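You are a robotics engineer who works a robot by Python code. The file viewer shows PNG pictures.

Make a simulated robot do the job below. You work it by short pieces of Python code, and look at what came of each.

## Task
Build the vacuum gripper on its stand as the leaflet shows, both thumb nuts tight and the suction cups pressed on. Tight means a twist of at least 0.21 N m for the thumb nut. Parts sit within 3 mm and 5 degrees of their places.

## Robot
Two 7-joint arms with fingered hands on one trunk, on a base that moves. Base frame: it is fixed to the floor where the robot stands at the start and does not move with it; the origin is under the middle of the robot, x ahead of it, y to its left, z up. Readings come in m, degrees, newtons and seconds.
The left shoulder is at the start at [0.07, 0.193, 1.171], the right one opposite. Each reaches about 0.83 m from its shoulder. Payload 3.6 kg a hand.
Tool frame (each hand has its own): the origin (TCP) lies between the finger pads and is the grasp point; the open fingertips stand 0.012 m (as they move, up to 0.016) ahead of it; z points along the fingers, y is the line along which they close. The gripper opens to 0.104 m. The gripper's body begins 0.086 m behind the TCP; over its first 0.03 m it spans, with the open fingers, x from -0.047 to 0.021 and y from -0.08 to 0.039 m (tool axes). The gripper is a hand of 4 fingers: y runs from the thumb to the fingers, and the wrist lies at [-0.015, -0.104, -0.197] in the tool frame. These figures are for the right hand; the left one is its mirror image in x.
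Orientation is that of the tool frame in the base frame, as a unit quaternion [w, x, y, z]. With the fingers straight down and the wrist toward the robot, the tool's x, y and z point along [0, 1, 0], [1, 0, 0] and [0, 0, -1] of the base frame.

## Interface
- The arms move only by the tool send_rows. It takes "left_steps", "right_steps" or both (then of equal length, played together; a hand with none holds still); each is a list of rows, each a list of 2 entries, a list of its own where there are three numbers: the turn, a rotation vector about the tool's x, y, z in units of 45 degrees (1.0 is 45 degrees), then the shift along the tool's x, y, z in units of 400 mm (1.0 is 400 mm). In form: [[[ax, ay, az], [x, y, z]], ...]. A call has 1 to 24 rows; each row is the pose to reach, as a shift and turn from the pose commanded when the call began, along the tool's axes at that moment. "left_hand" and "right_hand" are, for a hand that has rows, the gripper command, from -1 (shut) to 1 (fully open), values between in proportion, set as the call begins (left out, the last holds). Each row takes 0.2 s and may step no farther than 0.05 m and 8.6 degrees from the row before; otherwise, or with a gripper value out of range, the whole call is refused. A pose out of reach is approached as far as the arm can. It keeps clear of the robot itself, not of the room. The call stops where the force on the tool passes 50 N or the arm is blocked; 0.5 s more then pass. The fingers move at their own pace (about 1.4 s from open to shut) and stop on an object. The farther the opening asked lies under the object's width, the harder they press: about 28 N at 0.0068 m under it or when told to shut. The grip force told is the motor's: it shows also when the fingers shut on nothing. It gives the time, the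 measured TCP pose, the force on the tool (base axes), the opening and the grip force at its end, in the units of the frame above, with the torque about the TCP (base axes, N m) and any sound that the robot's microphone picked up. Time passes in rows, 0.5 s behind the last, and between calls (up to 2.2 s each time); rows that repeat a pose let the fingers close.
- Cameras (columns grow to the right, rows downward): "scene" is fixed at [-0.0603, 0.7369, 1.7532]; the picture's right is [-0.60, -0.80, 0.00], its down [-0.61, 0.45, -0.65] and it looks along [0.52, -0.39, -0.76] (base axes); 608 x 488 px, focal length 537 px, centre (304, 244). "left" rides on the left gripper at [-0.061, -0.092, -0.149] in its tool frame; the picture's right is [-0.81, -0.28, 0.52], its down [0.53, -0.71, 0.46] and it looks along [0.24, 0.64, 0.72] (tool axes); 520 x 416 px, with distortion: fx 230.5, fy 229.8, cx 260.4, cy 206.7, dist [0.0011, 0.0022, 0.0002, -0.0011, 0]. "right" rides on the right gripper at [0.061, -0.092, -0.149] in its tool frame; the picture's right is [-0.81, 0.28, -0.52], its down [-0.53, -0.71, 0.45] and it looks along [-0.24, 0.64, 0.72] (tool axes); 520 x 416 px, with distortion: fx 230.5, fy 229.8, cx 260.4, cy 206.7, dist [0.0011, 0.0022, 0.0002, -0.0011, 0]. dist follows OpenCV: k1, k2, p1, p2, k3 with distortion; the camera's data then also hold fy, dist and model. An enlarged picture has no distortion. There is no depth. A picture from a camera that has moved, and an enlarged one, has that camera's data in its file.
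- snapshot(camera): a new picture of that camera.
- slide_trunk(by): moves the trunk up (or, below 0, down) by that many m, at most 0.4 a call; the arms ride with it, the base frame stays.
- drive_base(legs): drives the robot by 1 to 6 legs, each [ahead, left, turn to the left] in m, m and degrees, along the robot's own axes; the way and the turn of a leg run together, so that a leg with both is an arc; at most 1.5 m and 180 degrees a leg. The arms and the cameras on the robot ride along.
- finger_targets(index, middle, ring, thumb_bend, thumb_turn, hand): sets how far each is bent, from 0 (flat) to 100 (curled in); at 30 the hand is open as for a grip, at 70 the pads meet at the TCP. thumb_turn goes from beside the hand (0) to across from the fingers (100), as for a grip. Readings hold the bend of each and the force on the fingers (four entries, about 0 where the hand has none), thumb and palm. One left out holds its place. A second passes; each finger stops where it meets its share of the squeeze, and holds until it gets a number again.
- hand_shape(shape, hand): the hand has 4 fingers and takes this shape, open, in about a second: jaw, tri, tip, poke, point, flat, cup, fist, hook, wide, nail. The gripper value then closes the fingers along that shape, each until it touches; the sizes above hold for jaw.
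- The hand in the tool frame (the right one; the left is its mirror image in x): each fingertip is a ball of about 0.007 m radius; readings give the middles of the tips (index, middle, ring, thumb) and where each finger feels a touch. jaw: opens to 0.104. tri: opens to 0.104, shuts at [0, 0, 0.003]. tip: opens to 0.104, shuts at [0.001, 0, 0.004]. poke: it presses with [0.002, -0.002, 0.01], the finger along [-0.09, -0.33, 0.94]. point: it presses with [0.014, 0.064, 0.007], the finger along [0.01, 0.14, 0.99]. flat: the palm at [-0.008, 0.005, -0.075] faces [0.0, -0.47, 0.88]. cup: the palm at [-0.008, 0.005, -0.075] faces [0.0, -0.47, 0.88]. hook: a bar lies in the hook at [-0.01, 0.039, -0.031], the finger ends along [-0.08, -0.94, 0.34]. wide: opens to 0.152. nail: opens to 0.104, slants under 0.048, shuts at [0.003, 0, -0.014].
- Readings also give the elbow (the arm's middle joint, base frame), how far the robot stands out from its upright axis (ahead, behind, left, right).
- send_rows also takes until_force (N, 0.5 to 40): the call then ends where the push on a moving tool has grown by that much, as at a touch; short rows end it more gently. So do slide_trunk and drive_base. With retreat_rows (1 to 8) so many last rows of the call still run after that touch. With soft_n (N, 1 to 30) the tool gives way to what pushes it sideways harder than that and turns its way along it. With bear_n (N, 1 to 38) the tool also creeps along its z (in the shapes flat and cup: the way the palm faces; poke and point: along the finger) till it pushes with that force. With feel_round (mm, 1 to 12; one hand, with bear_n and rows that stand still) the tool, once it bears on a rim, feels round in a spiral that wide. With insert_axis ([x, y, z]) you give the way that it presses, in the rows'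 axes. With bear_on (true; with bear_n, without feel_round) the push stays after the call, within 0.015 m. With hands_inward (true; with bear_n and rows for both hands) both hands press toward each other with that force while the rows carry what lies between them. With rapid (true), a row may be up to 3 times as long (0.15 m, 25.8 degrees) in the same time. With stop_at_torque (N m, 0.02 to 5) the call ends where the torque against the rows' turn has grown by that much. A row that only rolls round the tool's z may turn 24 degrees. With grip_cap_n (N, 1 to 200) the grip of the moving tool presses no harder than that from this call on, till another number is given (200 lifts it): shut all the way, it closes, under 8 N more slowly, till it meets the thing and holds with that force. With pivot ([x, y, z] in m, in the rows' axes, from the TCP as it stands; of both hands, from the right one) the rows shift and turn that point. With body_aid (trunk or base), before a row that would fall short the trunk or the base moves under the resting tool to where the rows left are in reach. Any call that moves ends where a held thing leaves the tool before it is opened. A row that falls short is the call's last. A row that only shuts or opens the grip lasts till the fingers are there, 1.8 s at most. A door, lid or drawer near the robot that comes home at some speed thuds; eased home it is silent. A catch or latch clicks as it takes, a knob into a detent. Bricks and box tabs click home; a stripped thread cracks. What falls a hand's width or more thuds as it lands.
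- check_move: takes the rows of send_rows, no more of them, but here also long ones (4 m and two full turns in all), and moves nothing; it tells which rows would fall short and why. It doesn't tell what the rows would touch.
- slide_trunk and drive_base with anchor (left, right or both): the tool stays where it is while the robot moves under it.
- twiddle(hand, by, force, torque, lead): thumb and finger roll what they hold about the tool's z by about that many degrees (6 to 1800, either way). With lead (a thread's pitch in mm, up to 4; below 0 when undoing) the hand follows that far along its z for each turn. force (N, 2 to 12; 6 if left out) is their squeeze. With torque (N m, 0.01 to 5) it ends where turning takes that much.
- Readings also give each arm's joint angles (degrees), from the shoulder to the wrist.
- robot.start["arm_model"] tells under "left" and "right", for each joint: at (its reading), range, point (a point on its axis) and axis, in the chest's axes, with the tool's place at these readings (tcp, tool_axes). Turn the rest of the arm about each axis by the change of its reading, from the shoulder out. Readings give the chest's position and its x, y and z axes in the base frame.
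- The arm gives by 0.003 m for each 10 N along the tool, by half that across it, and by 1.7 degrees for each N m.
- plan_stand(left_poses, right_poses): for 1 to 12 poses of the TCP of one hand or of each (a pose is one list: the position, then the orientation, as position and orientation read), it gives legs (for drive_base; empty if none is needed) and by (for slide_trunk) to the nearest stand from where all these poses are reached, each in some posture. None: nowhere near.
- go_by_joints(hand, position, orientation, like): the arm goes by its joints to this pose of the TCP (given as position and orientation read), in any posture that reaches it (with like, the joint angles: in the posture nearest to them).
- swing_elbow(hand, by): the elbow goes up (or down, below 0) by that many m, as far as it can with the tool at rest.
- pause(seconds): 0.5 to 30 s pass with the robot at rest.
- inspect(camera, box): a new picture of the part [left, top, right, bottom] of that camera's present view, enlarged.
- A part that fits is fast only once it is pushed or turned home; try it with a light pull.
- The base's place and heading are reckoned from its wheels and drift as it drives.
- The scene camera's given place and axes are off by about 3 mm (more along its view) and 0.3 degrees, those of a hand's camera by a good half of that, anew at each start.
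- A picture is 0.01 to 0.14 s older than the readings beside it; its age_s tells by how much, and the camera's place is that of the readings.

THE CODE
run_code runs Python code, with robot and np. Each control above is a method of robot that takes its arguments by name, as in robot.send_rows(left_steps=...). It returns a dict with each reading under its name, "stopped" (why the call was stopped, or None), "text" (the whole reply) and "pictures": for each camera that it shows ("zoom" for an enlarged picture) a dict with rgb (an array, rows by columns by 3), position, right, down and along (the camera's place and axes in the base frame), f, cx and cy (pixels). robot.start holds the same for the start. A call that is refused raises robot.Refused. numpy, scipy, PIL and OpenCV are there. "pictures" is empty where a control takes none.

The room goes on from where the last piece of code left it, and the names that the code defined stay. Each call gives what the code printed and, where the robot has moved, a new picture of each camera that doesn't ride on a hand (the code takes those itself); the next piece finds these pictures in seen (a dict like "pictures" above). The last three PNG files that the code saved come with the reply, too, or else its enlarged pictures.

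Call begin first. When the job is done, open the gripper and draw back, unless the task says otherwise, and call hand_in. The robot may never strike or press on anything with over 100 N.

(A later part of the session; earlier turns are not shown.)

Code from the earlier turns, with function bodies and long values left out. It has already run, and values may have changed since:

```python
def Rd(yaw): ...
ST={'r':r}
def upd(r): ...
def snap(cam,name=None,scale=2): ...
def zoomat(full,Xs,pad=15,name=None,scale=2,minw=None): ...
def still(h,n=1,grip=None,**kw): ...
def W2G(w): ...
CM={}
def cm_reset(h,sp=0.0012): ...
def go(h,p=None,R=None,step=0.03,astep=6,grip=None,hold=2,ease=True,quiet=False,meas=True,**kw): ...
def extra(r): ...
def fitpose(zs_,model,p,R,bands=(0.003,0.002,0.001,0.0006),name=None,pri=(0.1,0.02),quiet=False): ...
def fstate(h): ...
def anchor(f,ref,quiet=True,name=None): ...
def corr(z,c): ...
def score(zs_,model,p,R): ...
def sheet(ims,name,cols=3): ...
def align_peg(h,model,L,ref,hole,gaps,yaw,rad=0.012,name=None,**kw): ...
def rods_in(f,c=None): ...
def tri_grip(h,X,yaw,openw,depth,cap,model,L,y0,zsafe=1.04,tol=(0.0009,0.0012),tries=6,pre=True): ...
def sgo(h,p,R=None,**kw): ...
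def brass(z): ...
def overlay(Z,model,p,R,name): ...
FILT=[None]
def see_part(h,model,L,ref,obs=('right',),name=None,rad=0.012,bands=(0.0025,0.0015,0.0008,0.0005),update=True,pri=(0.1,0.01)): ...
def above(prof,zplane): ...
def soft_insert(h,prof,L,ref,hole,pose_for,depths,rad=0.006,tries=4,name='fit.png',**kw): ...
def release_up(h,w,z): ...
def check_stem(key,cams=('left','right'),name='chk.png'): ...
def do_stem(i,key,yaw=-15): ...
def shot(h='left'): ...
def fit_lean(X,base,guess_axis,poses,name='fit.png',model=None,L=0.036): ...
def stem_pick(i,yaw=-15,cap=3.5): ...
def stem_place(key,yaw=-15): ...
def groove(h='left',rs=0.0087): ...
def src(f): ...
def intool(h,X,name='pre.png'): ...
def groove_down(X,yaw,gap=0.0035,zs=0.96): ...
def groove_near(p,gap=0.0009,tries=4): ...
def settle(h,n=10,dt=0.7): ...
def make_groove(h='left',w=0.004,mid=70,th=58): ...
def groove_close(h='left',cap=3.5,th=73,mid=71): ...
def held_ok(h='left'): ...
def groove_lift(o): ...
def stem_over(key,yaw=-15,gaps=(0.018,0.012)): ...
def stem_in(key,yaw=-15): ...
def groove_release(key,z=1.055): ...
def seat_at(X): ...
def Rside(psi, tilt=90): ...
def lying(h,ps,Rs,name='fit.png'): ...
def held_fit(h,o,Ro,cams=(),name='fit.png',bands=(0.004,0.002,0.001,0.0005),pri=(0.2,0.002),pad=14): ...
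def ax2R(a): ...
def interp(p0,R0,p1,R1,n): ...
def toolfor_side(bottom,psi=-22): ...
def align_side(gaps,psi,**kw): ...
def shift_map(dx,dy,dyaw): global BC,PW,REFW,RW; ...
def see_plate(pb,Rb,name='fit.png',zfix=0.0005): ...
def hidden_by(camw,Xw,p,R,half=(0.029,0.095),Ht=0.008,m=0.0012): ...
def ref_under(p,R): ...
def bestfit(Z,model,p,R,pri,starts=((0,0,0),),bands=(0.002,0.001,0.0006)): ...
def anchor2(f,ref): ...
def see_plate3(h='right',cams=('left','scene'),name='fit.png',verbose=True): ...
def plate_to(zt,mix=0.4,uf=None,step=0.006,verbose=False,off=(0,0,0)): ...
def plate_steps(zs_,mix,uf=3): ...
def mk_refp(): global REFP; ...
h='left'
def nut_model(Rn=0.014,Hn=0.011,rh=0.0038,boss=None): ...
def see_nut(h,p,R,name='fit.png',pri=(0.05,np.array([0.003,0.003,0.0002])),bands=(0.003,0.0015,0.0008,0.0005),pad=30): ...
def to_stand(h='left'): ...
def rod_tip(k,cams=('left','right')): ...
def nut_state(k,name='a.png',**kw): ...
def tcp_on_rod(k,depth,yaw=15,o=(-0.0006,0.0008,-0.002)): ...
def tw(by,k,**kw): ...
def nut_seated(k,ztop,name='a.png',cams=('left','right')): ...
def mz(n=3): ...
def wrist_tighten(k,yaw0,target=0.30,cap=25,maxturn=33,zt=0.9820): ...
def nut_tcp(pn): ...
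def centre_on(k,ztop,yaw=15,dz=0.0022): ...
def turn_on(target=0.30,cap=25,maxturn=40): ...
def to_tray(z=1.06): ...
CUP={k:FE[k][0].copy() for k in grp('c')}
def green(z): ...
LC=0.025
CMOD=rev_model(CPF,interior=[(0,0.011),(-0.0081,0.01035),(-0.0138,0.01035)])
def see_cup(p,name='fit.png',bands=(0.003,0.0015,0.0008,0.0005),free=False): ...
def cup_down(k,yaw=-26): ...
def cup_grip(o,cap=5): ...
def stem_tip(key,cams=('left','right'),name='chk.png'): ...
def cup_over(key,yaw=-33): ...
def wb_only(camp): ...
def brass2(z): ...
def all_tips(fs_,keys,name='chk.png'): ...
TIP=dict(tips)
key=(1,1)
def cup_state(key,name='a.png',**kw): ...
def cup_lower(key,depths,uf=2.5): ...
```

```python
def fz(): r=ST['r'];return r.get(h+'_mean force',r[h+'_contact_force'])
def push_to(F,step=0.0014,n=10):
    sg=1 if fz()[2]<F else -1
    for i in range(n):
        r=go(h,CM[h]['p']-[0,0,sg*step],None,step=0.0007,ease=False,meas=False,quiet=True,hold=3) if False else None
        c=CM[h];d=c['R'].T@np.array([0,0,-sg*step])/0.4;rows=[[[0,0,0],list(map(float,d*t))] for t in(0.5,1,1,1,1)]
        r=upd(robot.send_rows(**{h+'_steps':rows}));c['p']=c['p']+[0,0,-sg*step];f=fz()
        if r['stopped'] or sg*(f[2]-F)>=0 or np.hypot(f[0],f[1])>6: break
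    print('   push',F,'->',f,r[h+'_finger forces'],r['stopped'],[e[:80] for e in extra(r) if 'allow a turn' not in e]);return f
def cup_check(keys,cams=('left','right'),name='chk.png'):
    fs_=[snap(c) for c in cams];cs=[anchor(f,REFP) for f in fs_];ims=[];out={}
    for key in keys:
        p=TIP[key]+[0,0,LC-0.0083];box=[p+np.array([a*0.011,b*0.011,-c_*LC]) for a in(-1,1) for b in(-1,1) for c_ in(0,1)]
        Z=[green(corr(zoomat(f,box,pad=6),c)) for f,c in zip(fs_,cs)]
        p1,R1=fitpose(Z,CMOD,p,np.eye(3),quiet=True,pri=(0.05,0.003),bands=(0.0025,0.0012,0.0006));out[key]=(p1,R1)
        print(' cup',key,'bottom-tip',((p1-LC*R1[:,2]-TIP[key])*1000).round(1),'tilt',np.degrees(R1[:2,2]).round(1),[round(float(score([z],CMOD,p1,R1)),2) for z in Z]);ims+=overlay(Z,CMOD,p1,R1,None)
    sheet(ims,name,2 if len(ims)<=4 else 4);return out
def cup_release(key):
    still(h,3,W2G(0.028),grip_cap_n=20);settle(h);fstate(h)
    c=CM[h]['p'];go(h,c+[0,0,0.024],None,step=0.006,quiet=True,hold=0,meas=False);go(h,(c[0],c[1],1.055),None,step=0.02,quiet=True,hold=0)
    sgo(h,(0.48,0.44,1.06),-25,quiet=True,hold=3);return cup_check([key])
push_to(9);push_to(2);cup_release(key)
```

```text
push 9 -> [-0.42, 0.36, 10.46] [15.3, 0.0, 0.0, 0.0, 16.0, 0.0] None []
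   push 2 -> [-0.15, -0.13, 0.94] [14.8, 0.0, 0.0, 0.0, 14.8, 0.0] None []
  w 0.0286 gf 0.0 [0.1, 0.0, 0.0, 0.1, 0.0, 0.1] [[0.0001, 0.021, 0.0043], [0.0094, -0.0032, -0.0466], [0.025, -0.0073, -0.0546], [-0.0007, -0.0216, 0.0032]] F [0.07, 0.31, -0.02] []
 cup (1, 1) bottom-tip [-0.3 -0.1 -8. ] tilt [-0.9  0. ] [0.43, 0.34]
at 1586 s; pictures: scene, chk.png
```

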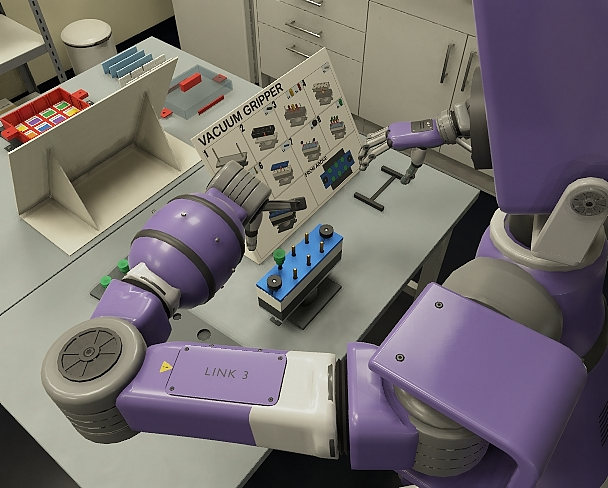

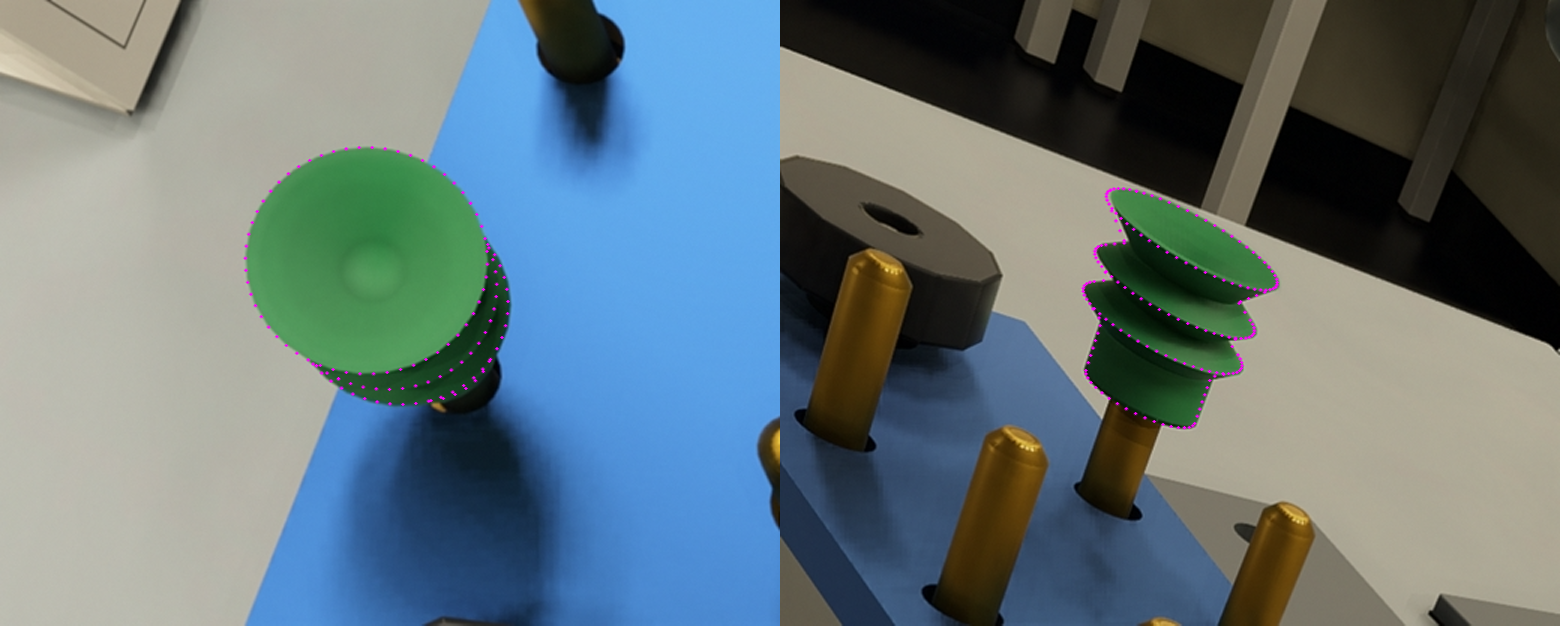

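```python
def cup_over(key,yaw=-33):
    c=CM[h]['p'];go(h,(c[0],c[1],0.935),None,step=0.012,quiet=True,hold=0);sgo(h,(0.56,0.58,0.965),-28,step=0.025,quiet=True)
    r=upd(robot.slide_trunk(by=0.105));cm_reset('left');cm_reset('right');print(r['stopped'],r['chest position'],r['left_position'],r['right_position'],r['left_finger forces'],r['left_joint angles'])
    if r['left_joint angles'][2]>-65: r=upd(robot.swing_elbow(hand='left',by=0.08));cm_reset(h);print(r['left_joint angles'])
    T_=TIP[key];sgo(h,(T_[0]+0.005,T_[1]+0.025,1.062),yaw,step=0.025,quiet=True,hold=3)
    FILT[0]=green
    return align_peg(h,CMOD,LC,REFP,TIP[key],[0.022,0.010,0.005,0.003,0.0015],yaw,rad=0.011,name='a.png')
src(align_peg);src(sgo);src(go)
to_tray()
o=cup_down('c3');print(o)
```

```text
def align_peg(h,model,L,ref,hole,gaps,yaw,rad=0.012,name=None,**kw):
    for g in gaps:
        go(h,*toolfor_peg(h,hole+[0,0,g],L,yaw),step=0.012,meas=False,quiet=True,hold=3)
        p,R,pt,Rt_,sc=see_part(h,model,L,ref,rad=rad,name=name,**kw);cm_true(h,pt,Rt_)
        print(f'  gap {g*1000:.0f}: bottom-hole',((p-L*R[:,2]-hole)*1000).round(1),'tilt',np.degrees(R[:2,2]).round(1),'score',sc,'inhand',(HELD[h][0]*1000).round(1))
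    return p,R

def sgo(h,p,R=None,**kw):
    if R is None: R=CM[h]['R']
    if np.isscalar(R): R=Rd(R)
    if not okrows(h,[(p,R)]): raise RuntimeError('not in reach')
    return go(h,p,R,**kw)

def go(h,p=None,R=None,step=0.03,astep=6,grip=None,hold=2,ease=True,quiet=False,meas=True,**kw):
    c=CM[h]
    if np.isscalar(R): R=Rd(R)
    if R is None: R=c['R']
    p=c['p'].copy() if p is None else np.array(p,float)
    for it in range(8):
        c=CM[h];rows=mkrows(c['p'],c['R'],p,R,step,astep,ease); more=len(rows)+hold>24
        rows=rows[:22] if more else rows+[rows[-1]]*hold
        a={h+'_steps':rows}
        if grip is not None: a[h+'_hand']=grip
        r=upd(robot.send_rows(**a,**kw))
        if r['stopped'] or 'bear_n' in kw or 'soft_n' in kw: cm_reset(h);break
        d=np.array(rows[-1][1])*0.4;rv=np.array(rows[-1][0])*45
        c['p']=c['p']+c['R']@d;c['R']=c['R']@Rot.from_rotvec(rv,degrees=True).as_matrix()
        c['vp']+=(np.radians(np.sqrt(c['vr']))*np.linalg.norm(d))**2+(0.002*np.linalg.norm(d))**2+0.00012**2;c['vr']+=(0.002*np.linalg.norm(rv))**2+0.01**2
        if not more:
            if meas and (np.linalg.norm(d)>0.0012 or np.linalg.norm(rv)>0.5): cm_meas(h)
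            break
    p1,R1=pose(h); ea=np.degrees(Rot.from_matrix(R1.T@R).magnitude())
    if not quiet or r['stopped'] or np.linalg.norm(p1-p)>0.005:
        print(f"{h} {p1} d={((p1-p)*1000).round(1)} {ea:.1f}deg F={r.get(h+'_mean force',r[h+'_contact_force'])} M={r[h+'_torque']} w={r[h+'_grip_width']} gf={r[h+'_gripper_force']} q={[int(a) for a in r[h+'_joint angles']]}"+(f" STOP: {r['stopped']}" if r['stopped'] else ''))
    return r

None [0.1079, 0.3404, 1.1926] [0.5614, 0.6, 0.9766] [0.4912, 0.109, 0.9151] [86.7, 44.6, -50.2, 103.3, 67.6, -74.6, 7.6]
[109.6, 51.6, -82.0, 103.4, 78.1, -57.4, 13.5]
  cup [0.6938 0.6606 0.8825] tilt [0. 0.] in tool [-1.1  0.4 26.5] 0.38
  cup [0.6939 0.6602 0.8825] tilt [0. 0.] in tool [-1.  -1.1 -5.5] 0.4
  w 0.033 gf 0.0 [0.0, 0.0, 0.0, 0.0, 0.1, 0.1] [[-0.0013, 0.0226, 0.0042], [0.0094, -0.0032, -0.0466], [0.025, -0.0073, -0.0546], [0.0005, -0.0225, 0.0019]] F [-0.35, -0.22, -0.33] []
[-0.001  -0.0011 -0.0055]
at 1598 s; pictures: scene, fit.png
```

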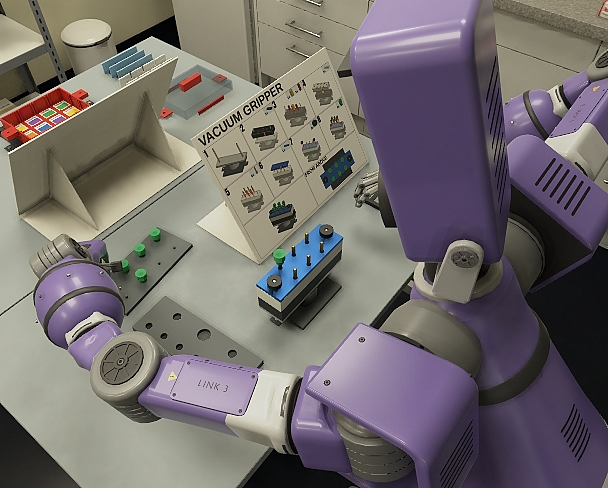

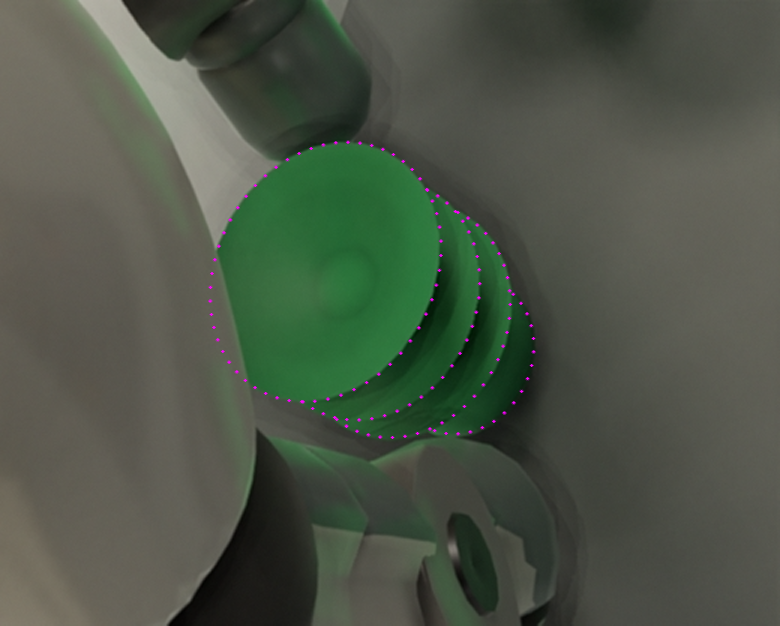

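```python
r=go(h,CM[h]['p']+[0,0,-0.0017],None,step=0.006,until_force=2,quiet=True,hold=3)
p,o,sc=see_cup(np.array([0.6939,0.6603,0.8825]),bands=(0.0025,0.0012,0.0006))
if abs(o[0]+0.0003)<0.0011 and abs(o[1]+0.0004)<0.0015 and abs(o[2]+0.0073)<0.0012:
    print(cup_grip(o))
```

```text
cup [0.6933 0.6596 0.8825] tilt [0. 0.] in tool [-1.  -0.5 -6.4] 0.33
  w 0.017 gf 5.4 [5.0, 0.0, 0.0, 0.1, 5.1, 0.0] [[0.0002, 0.0135, 0.0041], [0.0083, -0.0031, -0.0562], [0.0253, -0.004, -0.0641], [-0.0005, -0.0171, 0.0035]] F [-0.18, -0.18, 0.05] []
  touch [[-0.0006, 0.0106, 0.0042], None, None, [-0.0004, -0.0111, 0.0028]]
  w 0.017 gf 5.4 [5.1, 0.1, 0.1, 0.0, 5.1, 0.0] [[0.0002, 0.0135, 0.0041], [0.0083, -0.0031, -0.0562], [0.0253, -0.004, -0.0641], [-0.0005, -0.0171, 0.0035]] F [-0.17, -0.17, 0.36] []
  held [-2.2 -0.5 -8.6] tilt [ 2.1 -1.5] 0.48
True
at 1604 s; pictures: scene, fit.png
```

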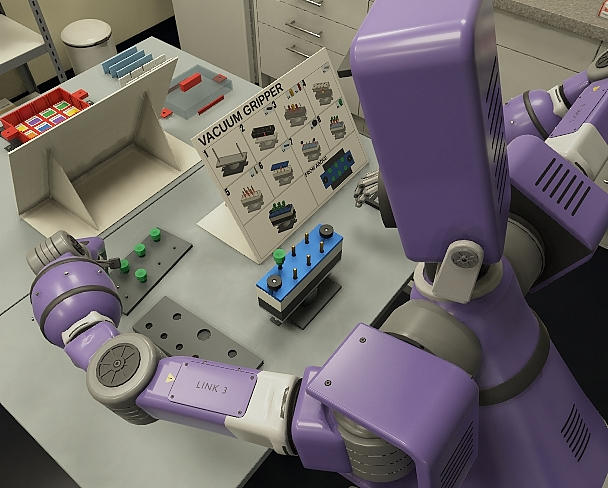

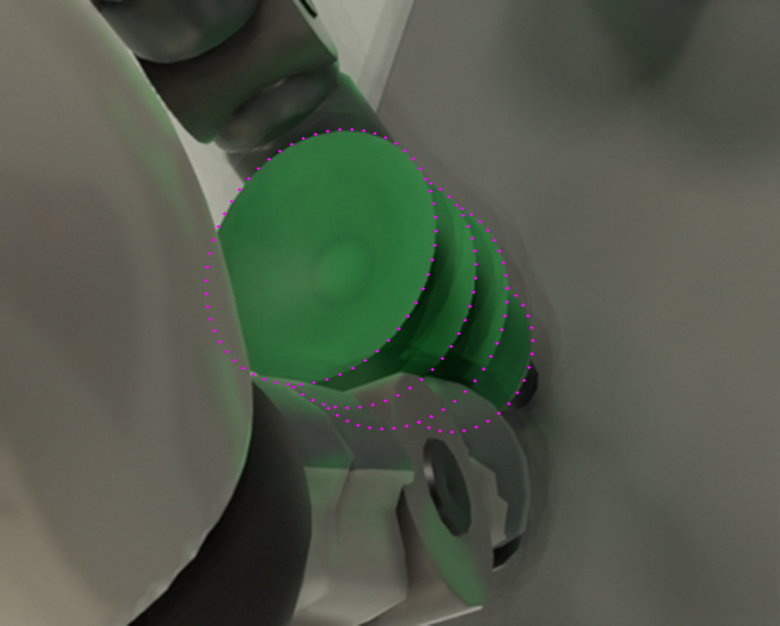

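```python
key=(0,1)
p,R=cup_over(key)
```

```text
None [0.0574, 0.3259, 1.3038] [0.5597, 0.5802, 1.0677] [0.4902, 0.1096, 1.0171] [4.7, 0.0, 0.0, 0.0, 4.8, 0.1] [74.2, 38.2, -56.4, 89.4, 69.1, -68.5, -0.8]
[95.1, 43.3, -88.3, 89.5, 83.4, -51.3, 4.2]
  gap 22: bottom-hole [ 0.  -0.6 22.8] tilt [-1.1  0.1] score [0.36, 0.33] inhand [-1.9  0.8 -7.4]
  gap 10: bottom-hole [ 0.3  1.2 10.8] tilt [-0.4 -0.1] score [0.36, 0.4] inhand [-2.   0.7 -7.5]
  gap 5: bottom-hole [-0.4  0.3  4.3] tilt [-0.4  0.2] score [0.4, 0.41] inhand [-2.   0.7 -7.4]
  gap 3: bottom-hole [-0.4  0.4  3.3] tilt [-0.3  0.3] score [0.4, 0.38] inhand [-1.9  0.7 -7.4]
  gap 2: bottom-hole [-0.7  0.5  1.3] tilt [ 0.1 -0. ] score [0.38, 0.4] inhand [-2.   0.7 -7.5]
at 1620 s; pictures: scene, a.png
```

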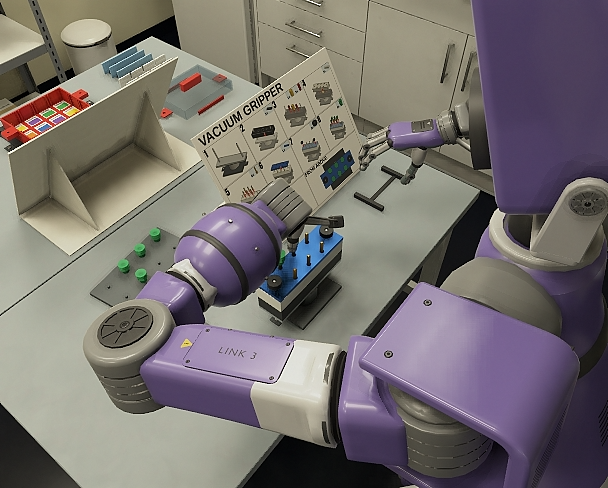

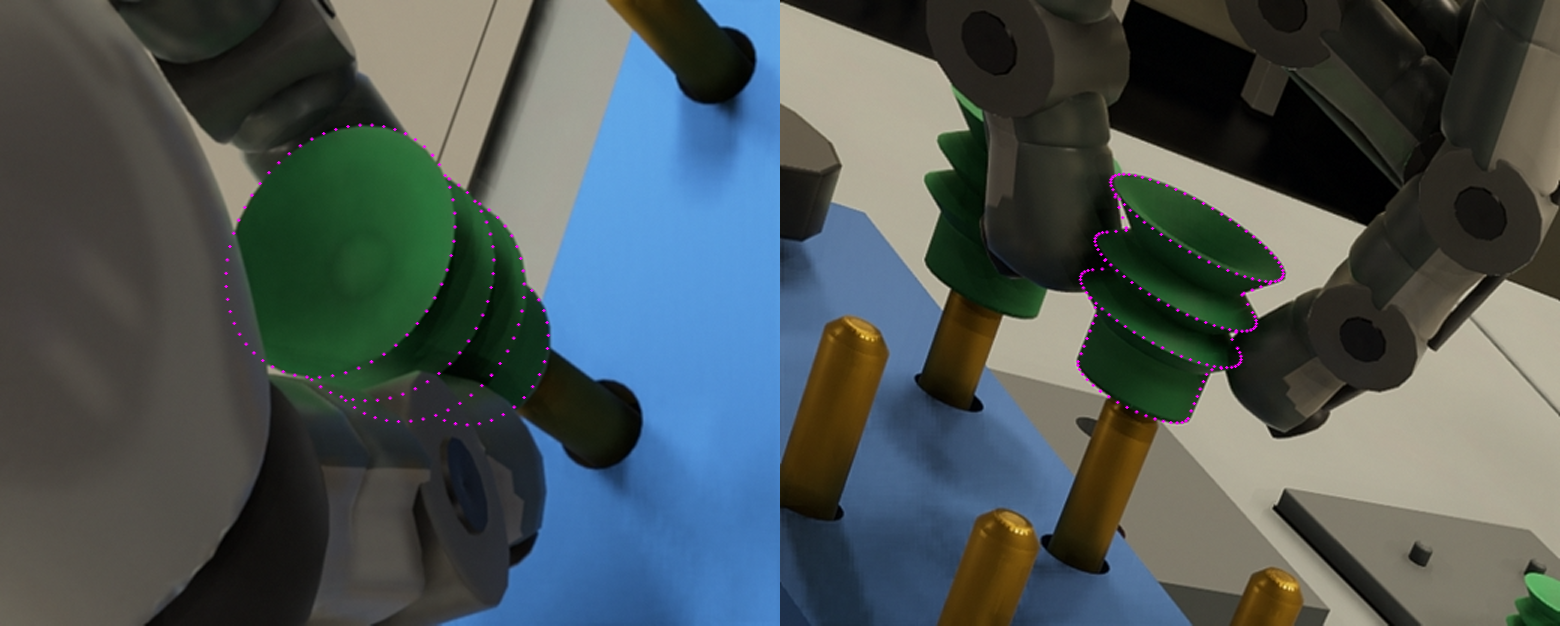

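```python
p,R=cup_lower(key,[0.001,0.003,0.005,0.007,0.009])
```

```text
bottom-tip [-0.8  0.5 -1. ] tilt [ 0.1 -0.1] inhand [-1.9  0.7 -7.4] [0.36, 0.39] F [0.05, -0.01, 0.03] [4.7, 0.1, 0.1, 0.0, 4.8, 0.1] []
  bottom-tip [-0.3  0.3 -2.1] tilt [-0.  -0.1] inhand [-2.   0.7 -7.5] [0.38, 0.36] F [-0.06, 0.08, 0.05] [4.8, 0.0, 0.1, 0.1, 4.8, 0.0] []
  bottom-tip [-0.3  0.4 -4.2] tilt [0.4 0.1] inhand [-1.9  0.7 -7.4] [0.38, 0.42] F [0.23, 0.06, -0.59] [4.7, 0.0, 0.1, 0.0, 4.8, 0.1] []
  bottom-tip [-0.3  0.3 -6.2] tilt [0.4 0.1] inhand [-2.   0.6 -7.5] [0.34, 0.42] F [0.12, -0.29, 0.16] [4.6, 0.0, 0.0, 0.0, 4.8, 0.0] []
  bottom-tip [-0.5 -0.2 -7.5] tilt [ 2.3 -0.9] inhand [-2.4  1.8 -7.1] [0.35, 0.39] F [-0.09, -0.06, -0.13] [4.1, 0.0, 0.0, 0.0, 4.2, 0.0] []
at 1626 s; pictures: scene, a.png
```

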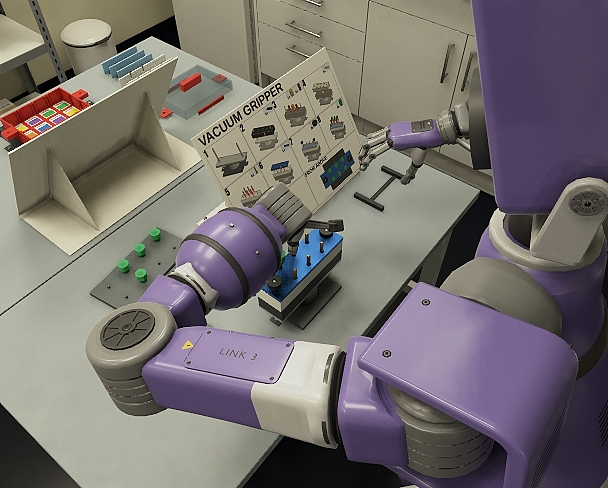

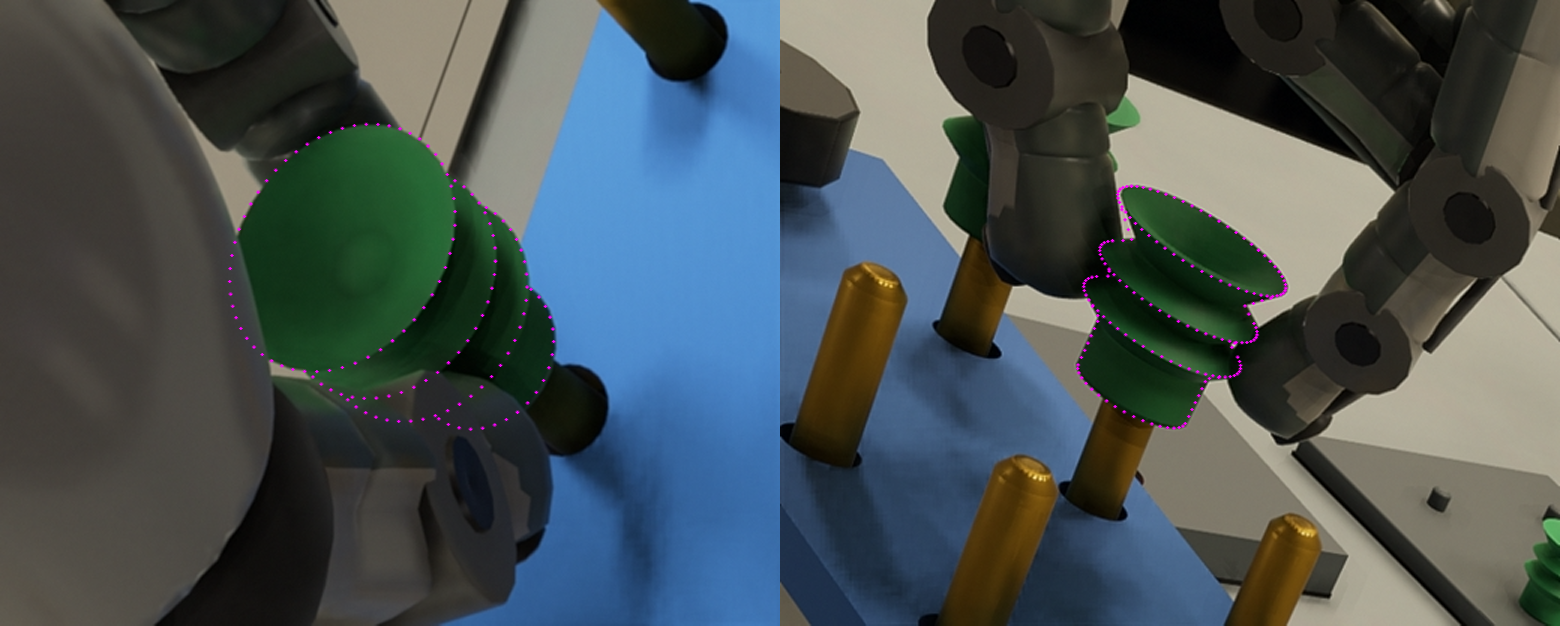

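```python
still(h,3,-1,grip_cap_n=15);settle(h);fstate(h)
push_to(14);cup_state(key)
push_to(-2.5);cup_state(key)
```

```text
w 0.0143 gf 14.8 [14.5, 0.0, 0.0, 0.1, 14.6, 0.0] [[-0.0018, 0.0135, 0.0034], [0.009, -0.0021, -0.0587], [0.025, -0.0039, -0.066], [-0.0016, -0.0147, 0.0024]] F [-0.18, -0.12, 0.17] []
   push 14 -> [1.23, 1.94, 15.46] [16.0, 0.0, 0.0, 0.1, 17.0, 0.0] None []
  bottom-tip [-0.4 -2.4 -7.9] tilt [-0.1 -2.4] inhand [-4.5  1.5 -8.9] [0.23, 0.38] F [1.23, 1.94, 15.46] [16.0, 0.0, 0.0, 0.1, 17.0, 0.0] []
   push -2.5 -> [0.45, -0.01, -4.91] [13.3, 0.0, 0.0, 0.0, 13.0, 0.0] None []
  bottom-tip [-0.7 -0.1 -7.6] tilt [-1.  -0.5] inhand [-2.6  0.3 -6.8] [0.32, 0.44] F [0.45, -0.01, -4.91] [13.3, 0.0, 0.0, 0.0, 13.0, 0.0] []
at 1644 s; pictures: scene, a.png
```

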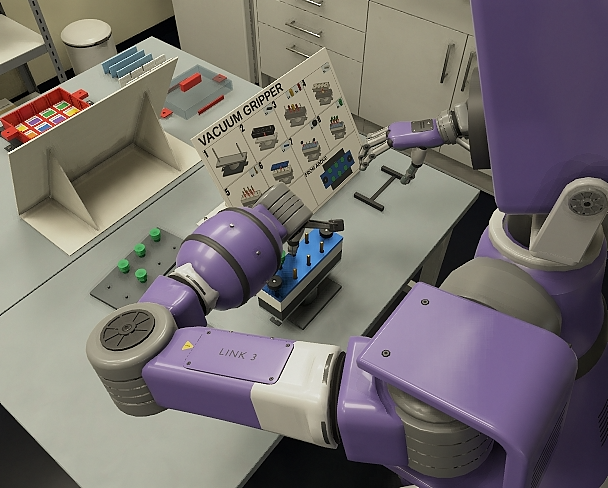

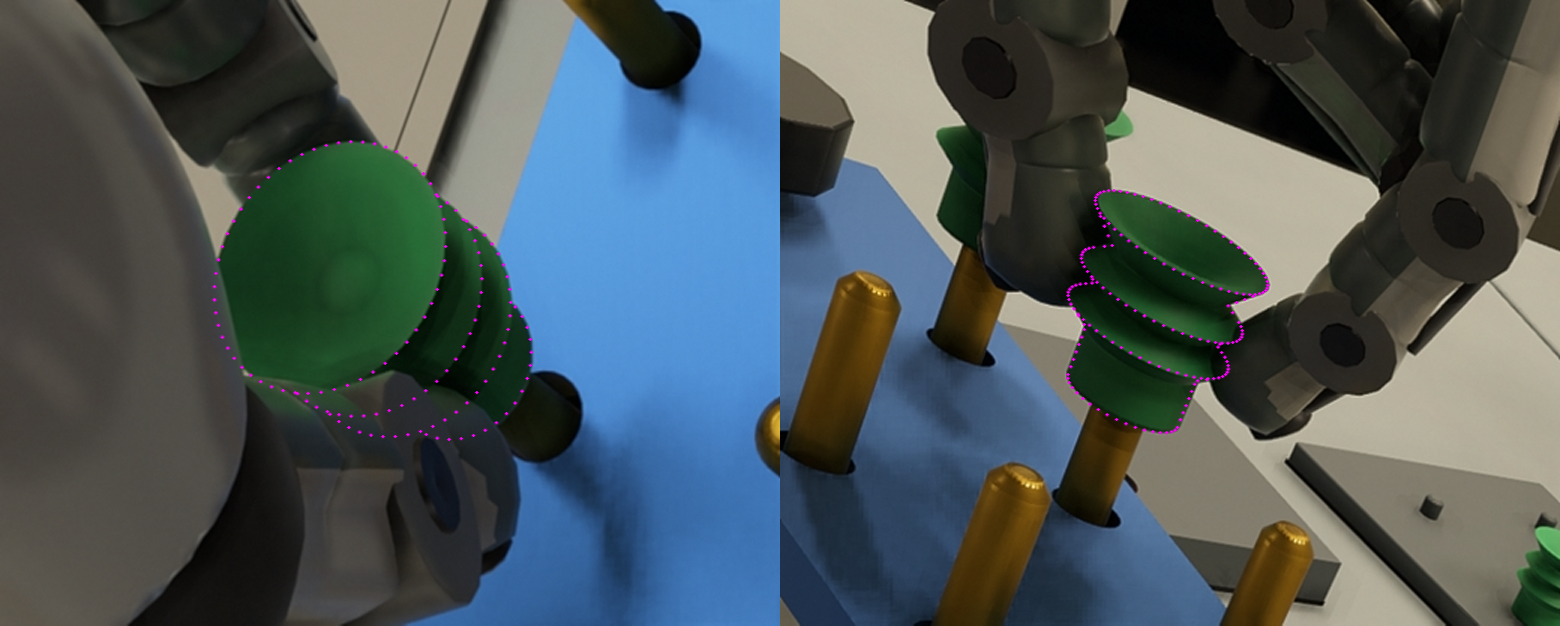

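```python
push_to(9);push_to(2);cup_release(key);cup_check([(1,1),(0,1)])
```

```text
push 9 -> [0.96, 0.58, 9.96] [15.8, 0.0, 0.1, 0.0, 15.8, 0.0] None []
   push 2 -> [0.68, -0.87, 0.61] [15.0, 0.0, 0.0, 0.0, 14.5, 0.0] None []
  w 0.0305 gf 0.0 [0.1, 0.1, 0.0, 0.0, 0.0, 0.0] [[0.0005, 0.0215, 0.0039], [0.0083, -0.0037, -0.0465], [0.0253, -0.007, -0.055], [0.0005, -0.0218, 0.0034]] F [0.2, 0.34, 0.0] []
 cup (0, 1) bottom-tip [-0.4  0.3 -8. ] tilt [-0.4  0.3] [0.44, 0.44]
 cup (1, 1) bottom-tip [-0.3 -0.1 -8. ] tilt [-0.4  0.3] [0.32, 0.43]
 cup (0, 1) bottom-tip [-0.4  0.3 -8. ] tilt [-0.5  0.3] [0.43, 0.44]
at 1662 s; pictures: scene, chk.png
```

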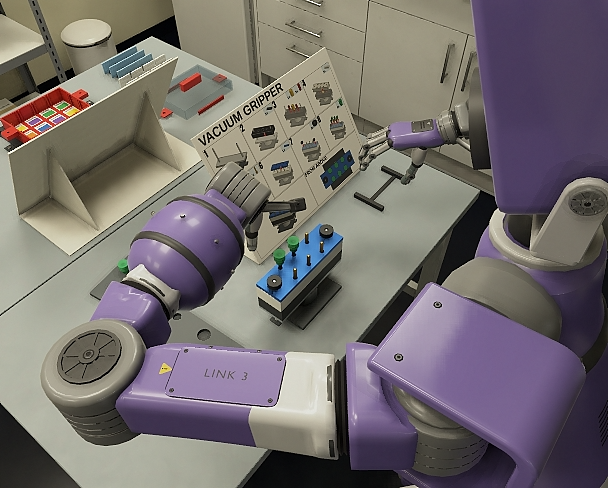

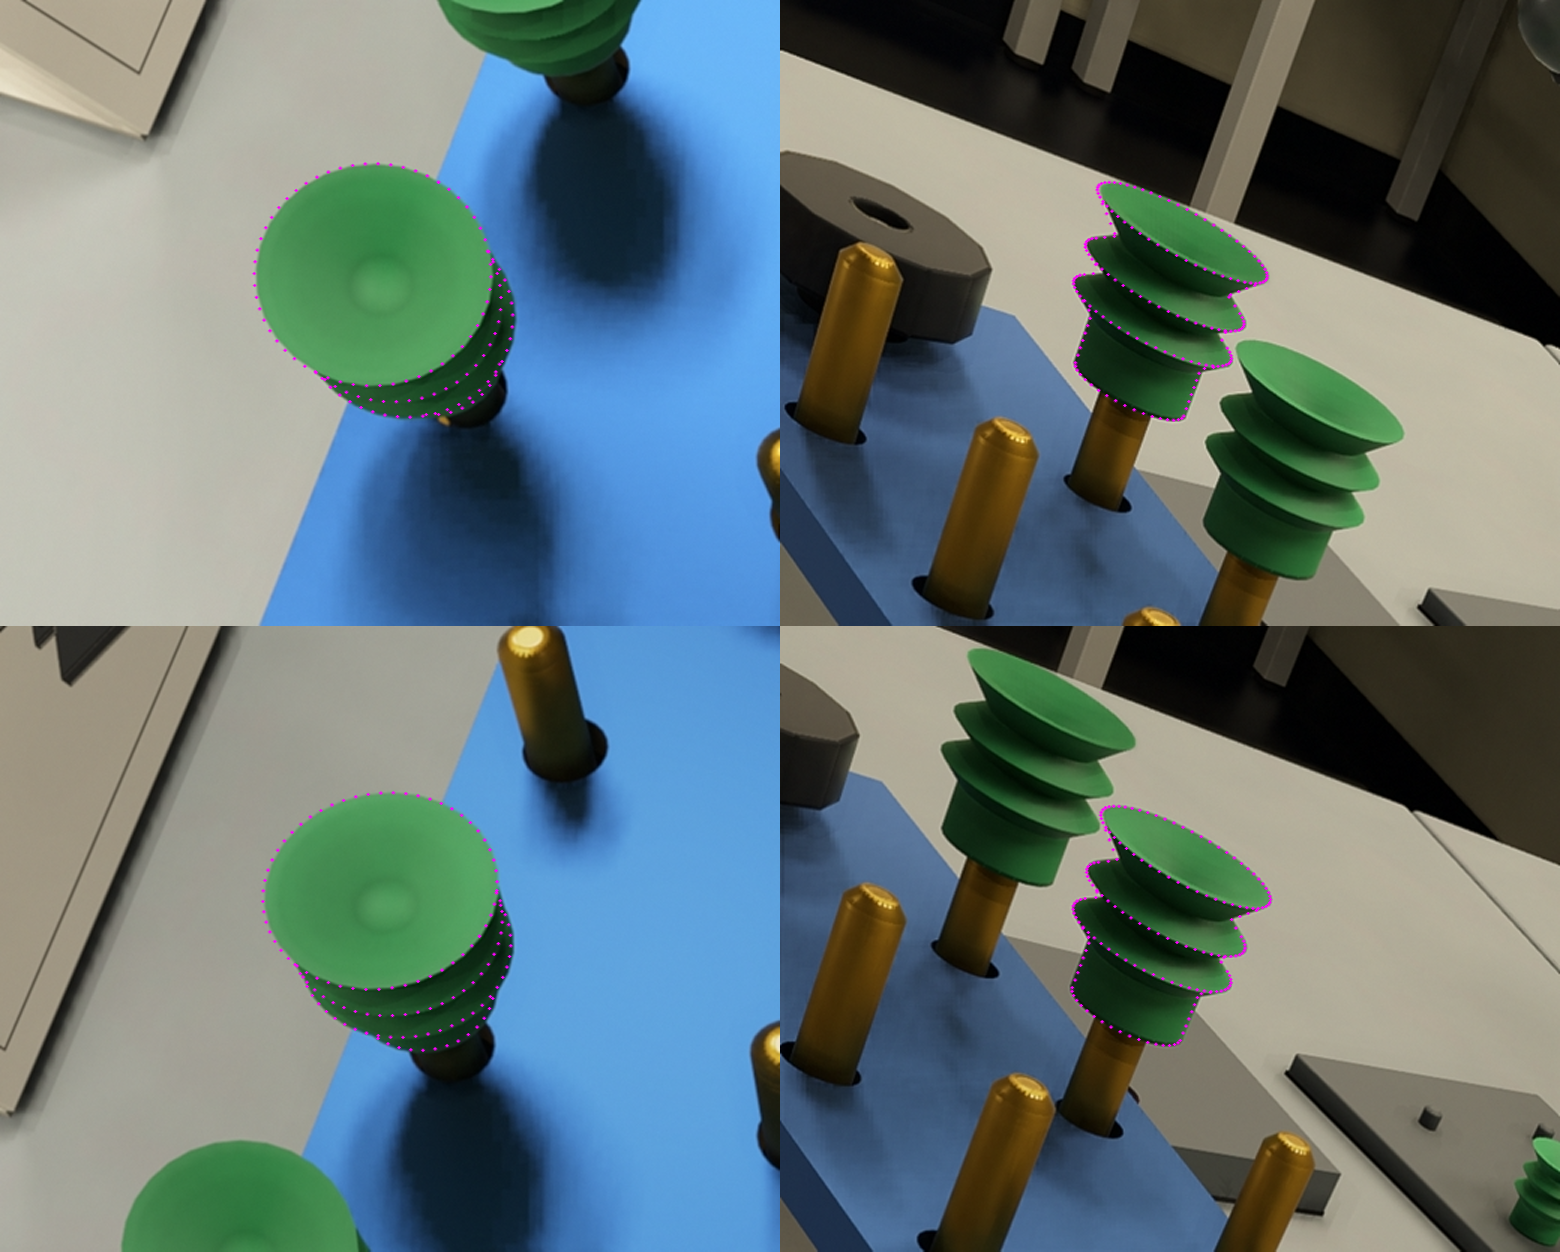

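```python
def cup_down(k,yaw=-26):
    X=CUP[k].copy();X[2]=0.8825;want=np.array([-0.0001,-0.0004,-0.0073]);R=Rd(yaw);t=X-R@want
    sgo(h,(t[0],t[1],0.94),yaw,quiet=True,grip=W2G(0.031),hold=0);sgo(h,t+[0,0,0.030],yaw,step=0.012,hold=3,quiet=True)
    p,o,sc=see_cup(X);ests=[X,p]
    if sc<0.2 or np.linalg.norm(p-X)>0.004: print('NOT WHERE EXPECTED');return None
    for i in range(6):
        Xm=np.mean(ests[-3:],0)
        r=go(h,Xm-R@want+[0,0,-0.0007*(-1)**i],yaw,step=0.006,until_force=2,quiet=True,hold=3)
        if r['stopped']: return None
        p,o,sc=see_cup(Xm,bands=(0.0025,0.0012,0.0006));ests.append(p)
        if abs(o[0]-want[0])<0.0009 and abs(o[1]-want[1])<0.0012 and abs(o[2]-want[2])<0.0013: break
    fstate(h);return o
to_tray()
o=cup_down('c4');print(o)
```

```text
None [0.1079, 0.3411, 1.1928] [0.562, 0.5996, 0.9771] [0.4907, 0.1104, 0.9161] [86.4, 44.7, -50.0, 103.2, 67.5, -74.2, 7.1]
[108.8, 51.4, -82.0, 102.9, 77.9, -56.8, 12.9]
  cup [0.6681 0.5952 0.8825] tilt [0. 0.] in tool [-0.2 -1.2 23.9] 0.47
  cup [0.6679 0.5954 0.8825] tilt [0. 0.] in tool [ 0.8 -0.  -6.4] 0.4
  cup [0.6679 0.5954 0.8825] tilt [0. 0.] in tool [ 0.8  0.  -6.2] 0.37
  w 0.0321 gf 0.1 [0.0, 0.0, 0.0, 0.0, 0.0, 0.0] [[-0.0007, 0.0228, 0.0038], [0.0083, -0.0037, -0.0465], [0.0253, -0.007, -0.055], [-0.0002, -0.0227, 0.0033]] F [0.02, -0.24, -0.03] []
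[ 0.0008  0.     -0.0062]
at 1674 s; pictures: scene, fit.png
```

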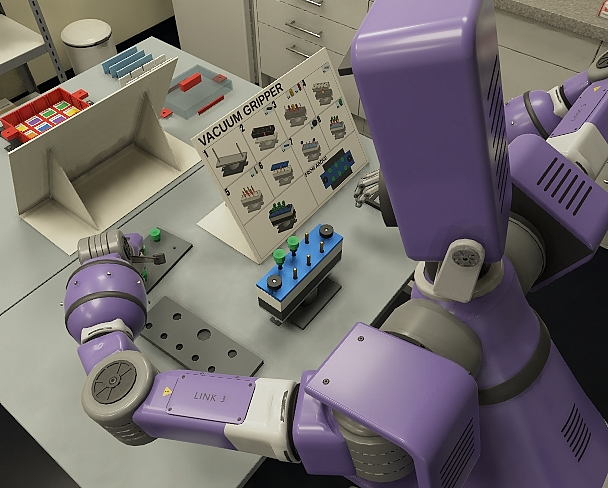

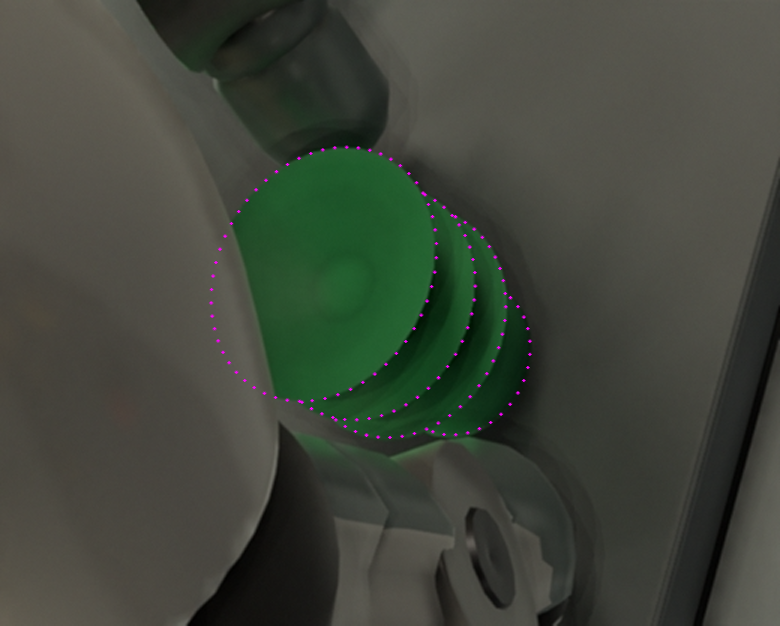

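```python
key=(1,-1)
if cup_grip(o): p,R=cup_over(key)
```

```text
w 0.0195 gf 5.0 [3.8, 0.0, 0.0, 0.1, 4.0, 0.1] [[-0.0012, 0.0156, 0.003], [0.0094, -0.0024, -0.0574], [0.0247, -0.0046, -0.0639], [-0.0002, -0.016, 0.0028]] F [-0.16, 0.1, 0.02] []
  touch [[0.0003, 0.0103, 0.0035], None, None, [0.0006, -0.01, 0.0031]]
  w 0.0197 gf 5.0 [4.4, 0.0, 0.0, 0.0, 4.4, 0.0] [[-0.0013, 0.0158, 0.0031], [0.0094, -0.0024, -0.0574], [0.0247, -0.0046, -0.0639], [-0.0011, -0.0158, 0.0027]] F [-0.42, -0.27, -0.25] []
  held [ 0.4  1.1 -7.7] tilt [ 1.7 -0.4] 0.42
None [0.0578, 0.3274, 1.3025] [0.5607, 0.5791, 1.0688] [0.4909, 0.1101, 1.0179] [4.4, 0.0, 0.0, 0.0, 4.3, 0.0] [74.5, 38.1, -56.4, 89.5, 69.1, -68.8, -0.3]
[95.2, 43.2, -88.2, 89.4, 83.5, -51.6, 4.5]
  gap 22: bottom-hole [-1.6  0.3 21.8] tilt [ 0.1 -1.3] score [0.33, 0.37] inhand [ 1.   1.5 -7. ]
  gap 10: bottom-hole [ 0.4 -0.5 10.8] tilt [-0.3 -0.2] score [0.31, 0.31] inhand [ 0.9  1.5 -7.1]
  gap 5: bottom-hole [ 0.  -0.6  6. ] tilt [ 0.5 -0.6] score [0.29, 0.3] inhand [ 0.7  1.7 -7.5]
  gap 3: bottom-hole [-1.1  0.1  2.9] tilt [-0.5  0.2] score [0.29, 0.28] inhand [ 0.8  1.7 -7.4]
  gap 2: bottom-hole [-0.6 -0.9  0.7] tilt [-0.4  1.2] score [0.32, 0.34] inhand [ 0.2  1.3 -7.4]
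at 1694 s; pictures: scene, fit.png, a.png
```

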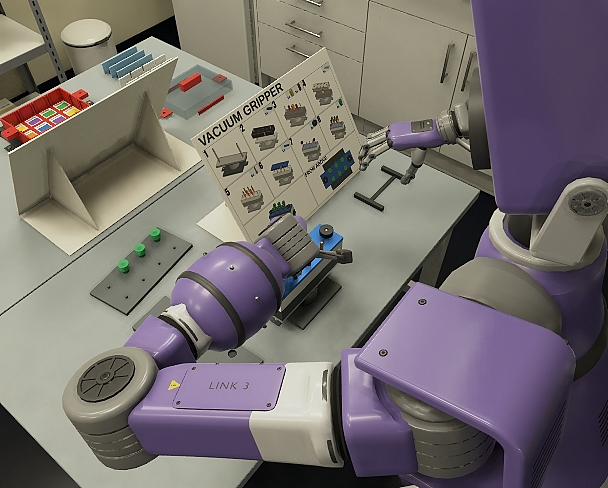

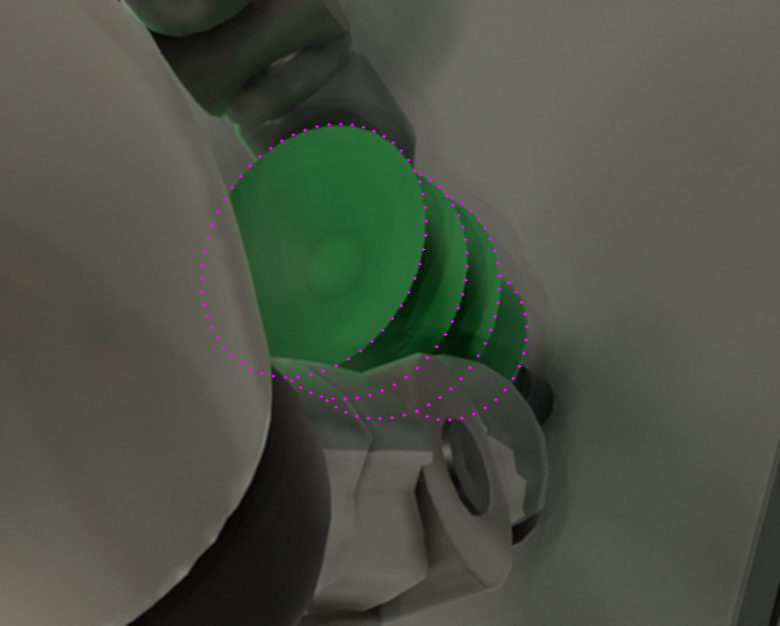

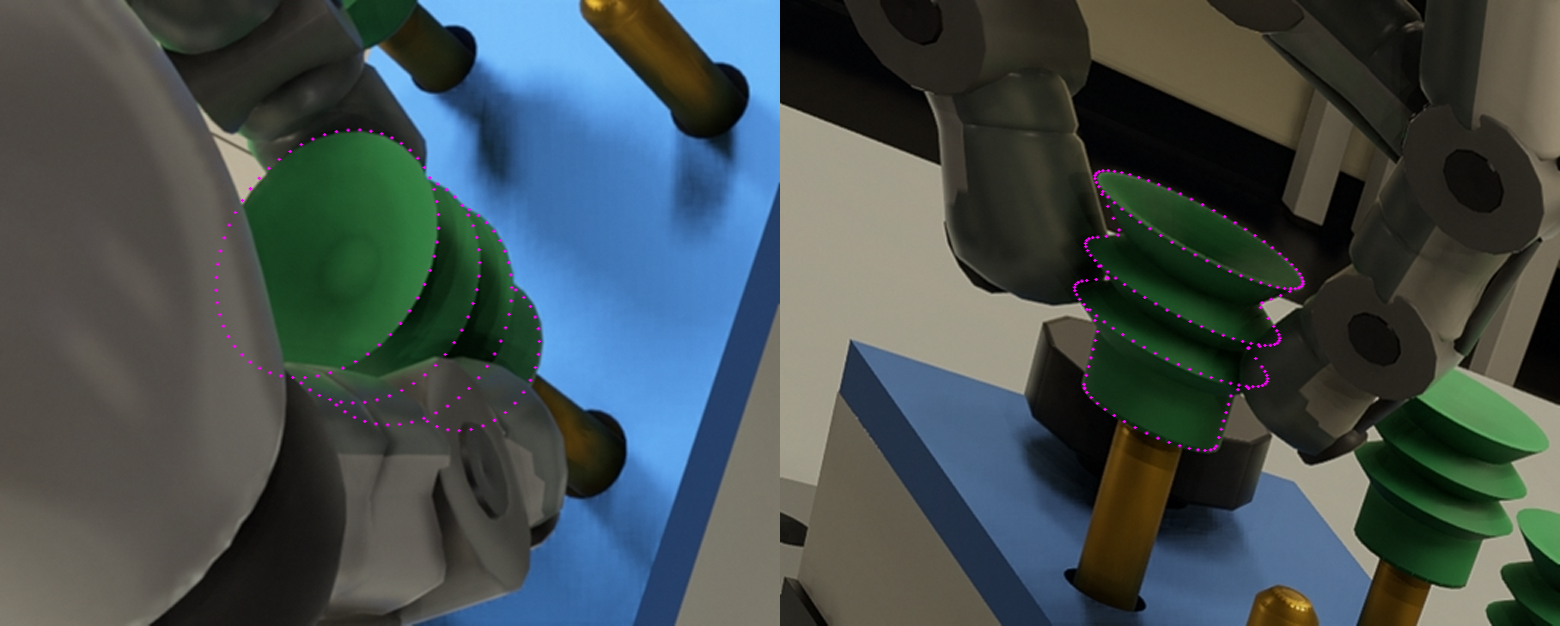

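```python
p,R=cup_lower(key,[0.001,0.003,0.005,0.007,0.009])
```

```text
bottom-tip [ 0.5  0.1 -0.5] tilt [-1.6  1.2] inhand [ 0.6  1.2 -6.9] [0.29, 0.4] F [-0.04, -0.31, -0.17] [3.8, 0.0, 0.1, 0.0, 4.0, 0.1] []
  bottom-tip [ 0.6  0.  -2.6] tilt [-1.8  1.3] inhand [ 0.6  1.1 -7. ] [0.3, 0.38] F [0.13, -0.27, 0.26] [3.8, 0.0, 0.0, 0.0, 3.9, 0.1] []
  bottom-tip [ 0.6 -0.2 -4.6] tilt [-2.   1.3] inhand [ 0.7  1.2 -6.9] [0.31, 0.38] F [0.15, -0.1, -0.11] [3.8, 0.0, 0.0, 0.0, 3.9, 0.0] []
  bottom-tip [ 0.6  0.1 -6.8] tilt [-1.7  1.8] inhand [ 0.6  0.9 -7.1] [0.29, 0.33] F [-0.08, 0.02, 0.08] [3.8, 0.1, 0.0, 0.1, 3.9, 0.0] []
  bottom-tip [ 0.9 -0.4 -8.2] tilt [-2.4  1.6] inhand [ 0.6  1.1 -7.2] [0.28, 0.37] F [0.13, 0.14, 1.02] [3.8, 0.1, 0.0, 0.0, 4.1, 0.0] []
at 1701 s; pictures: scene, a.png
```

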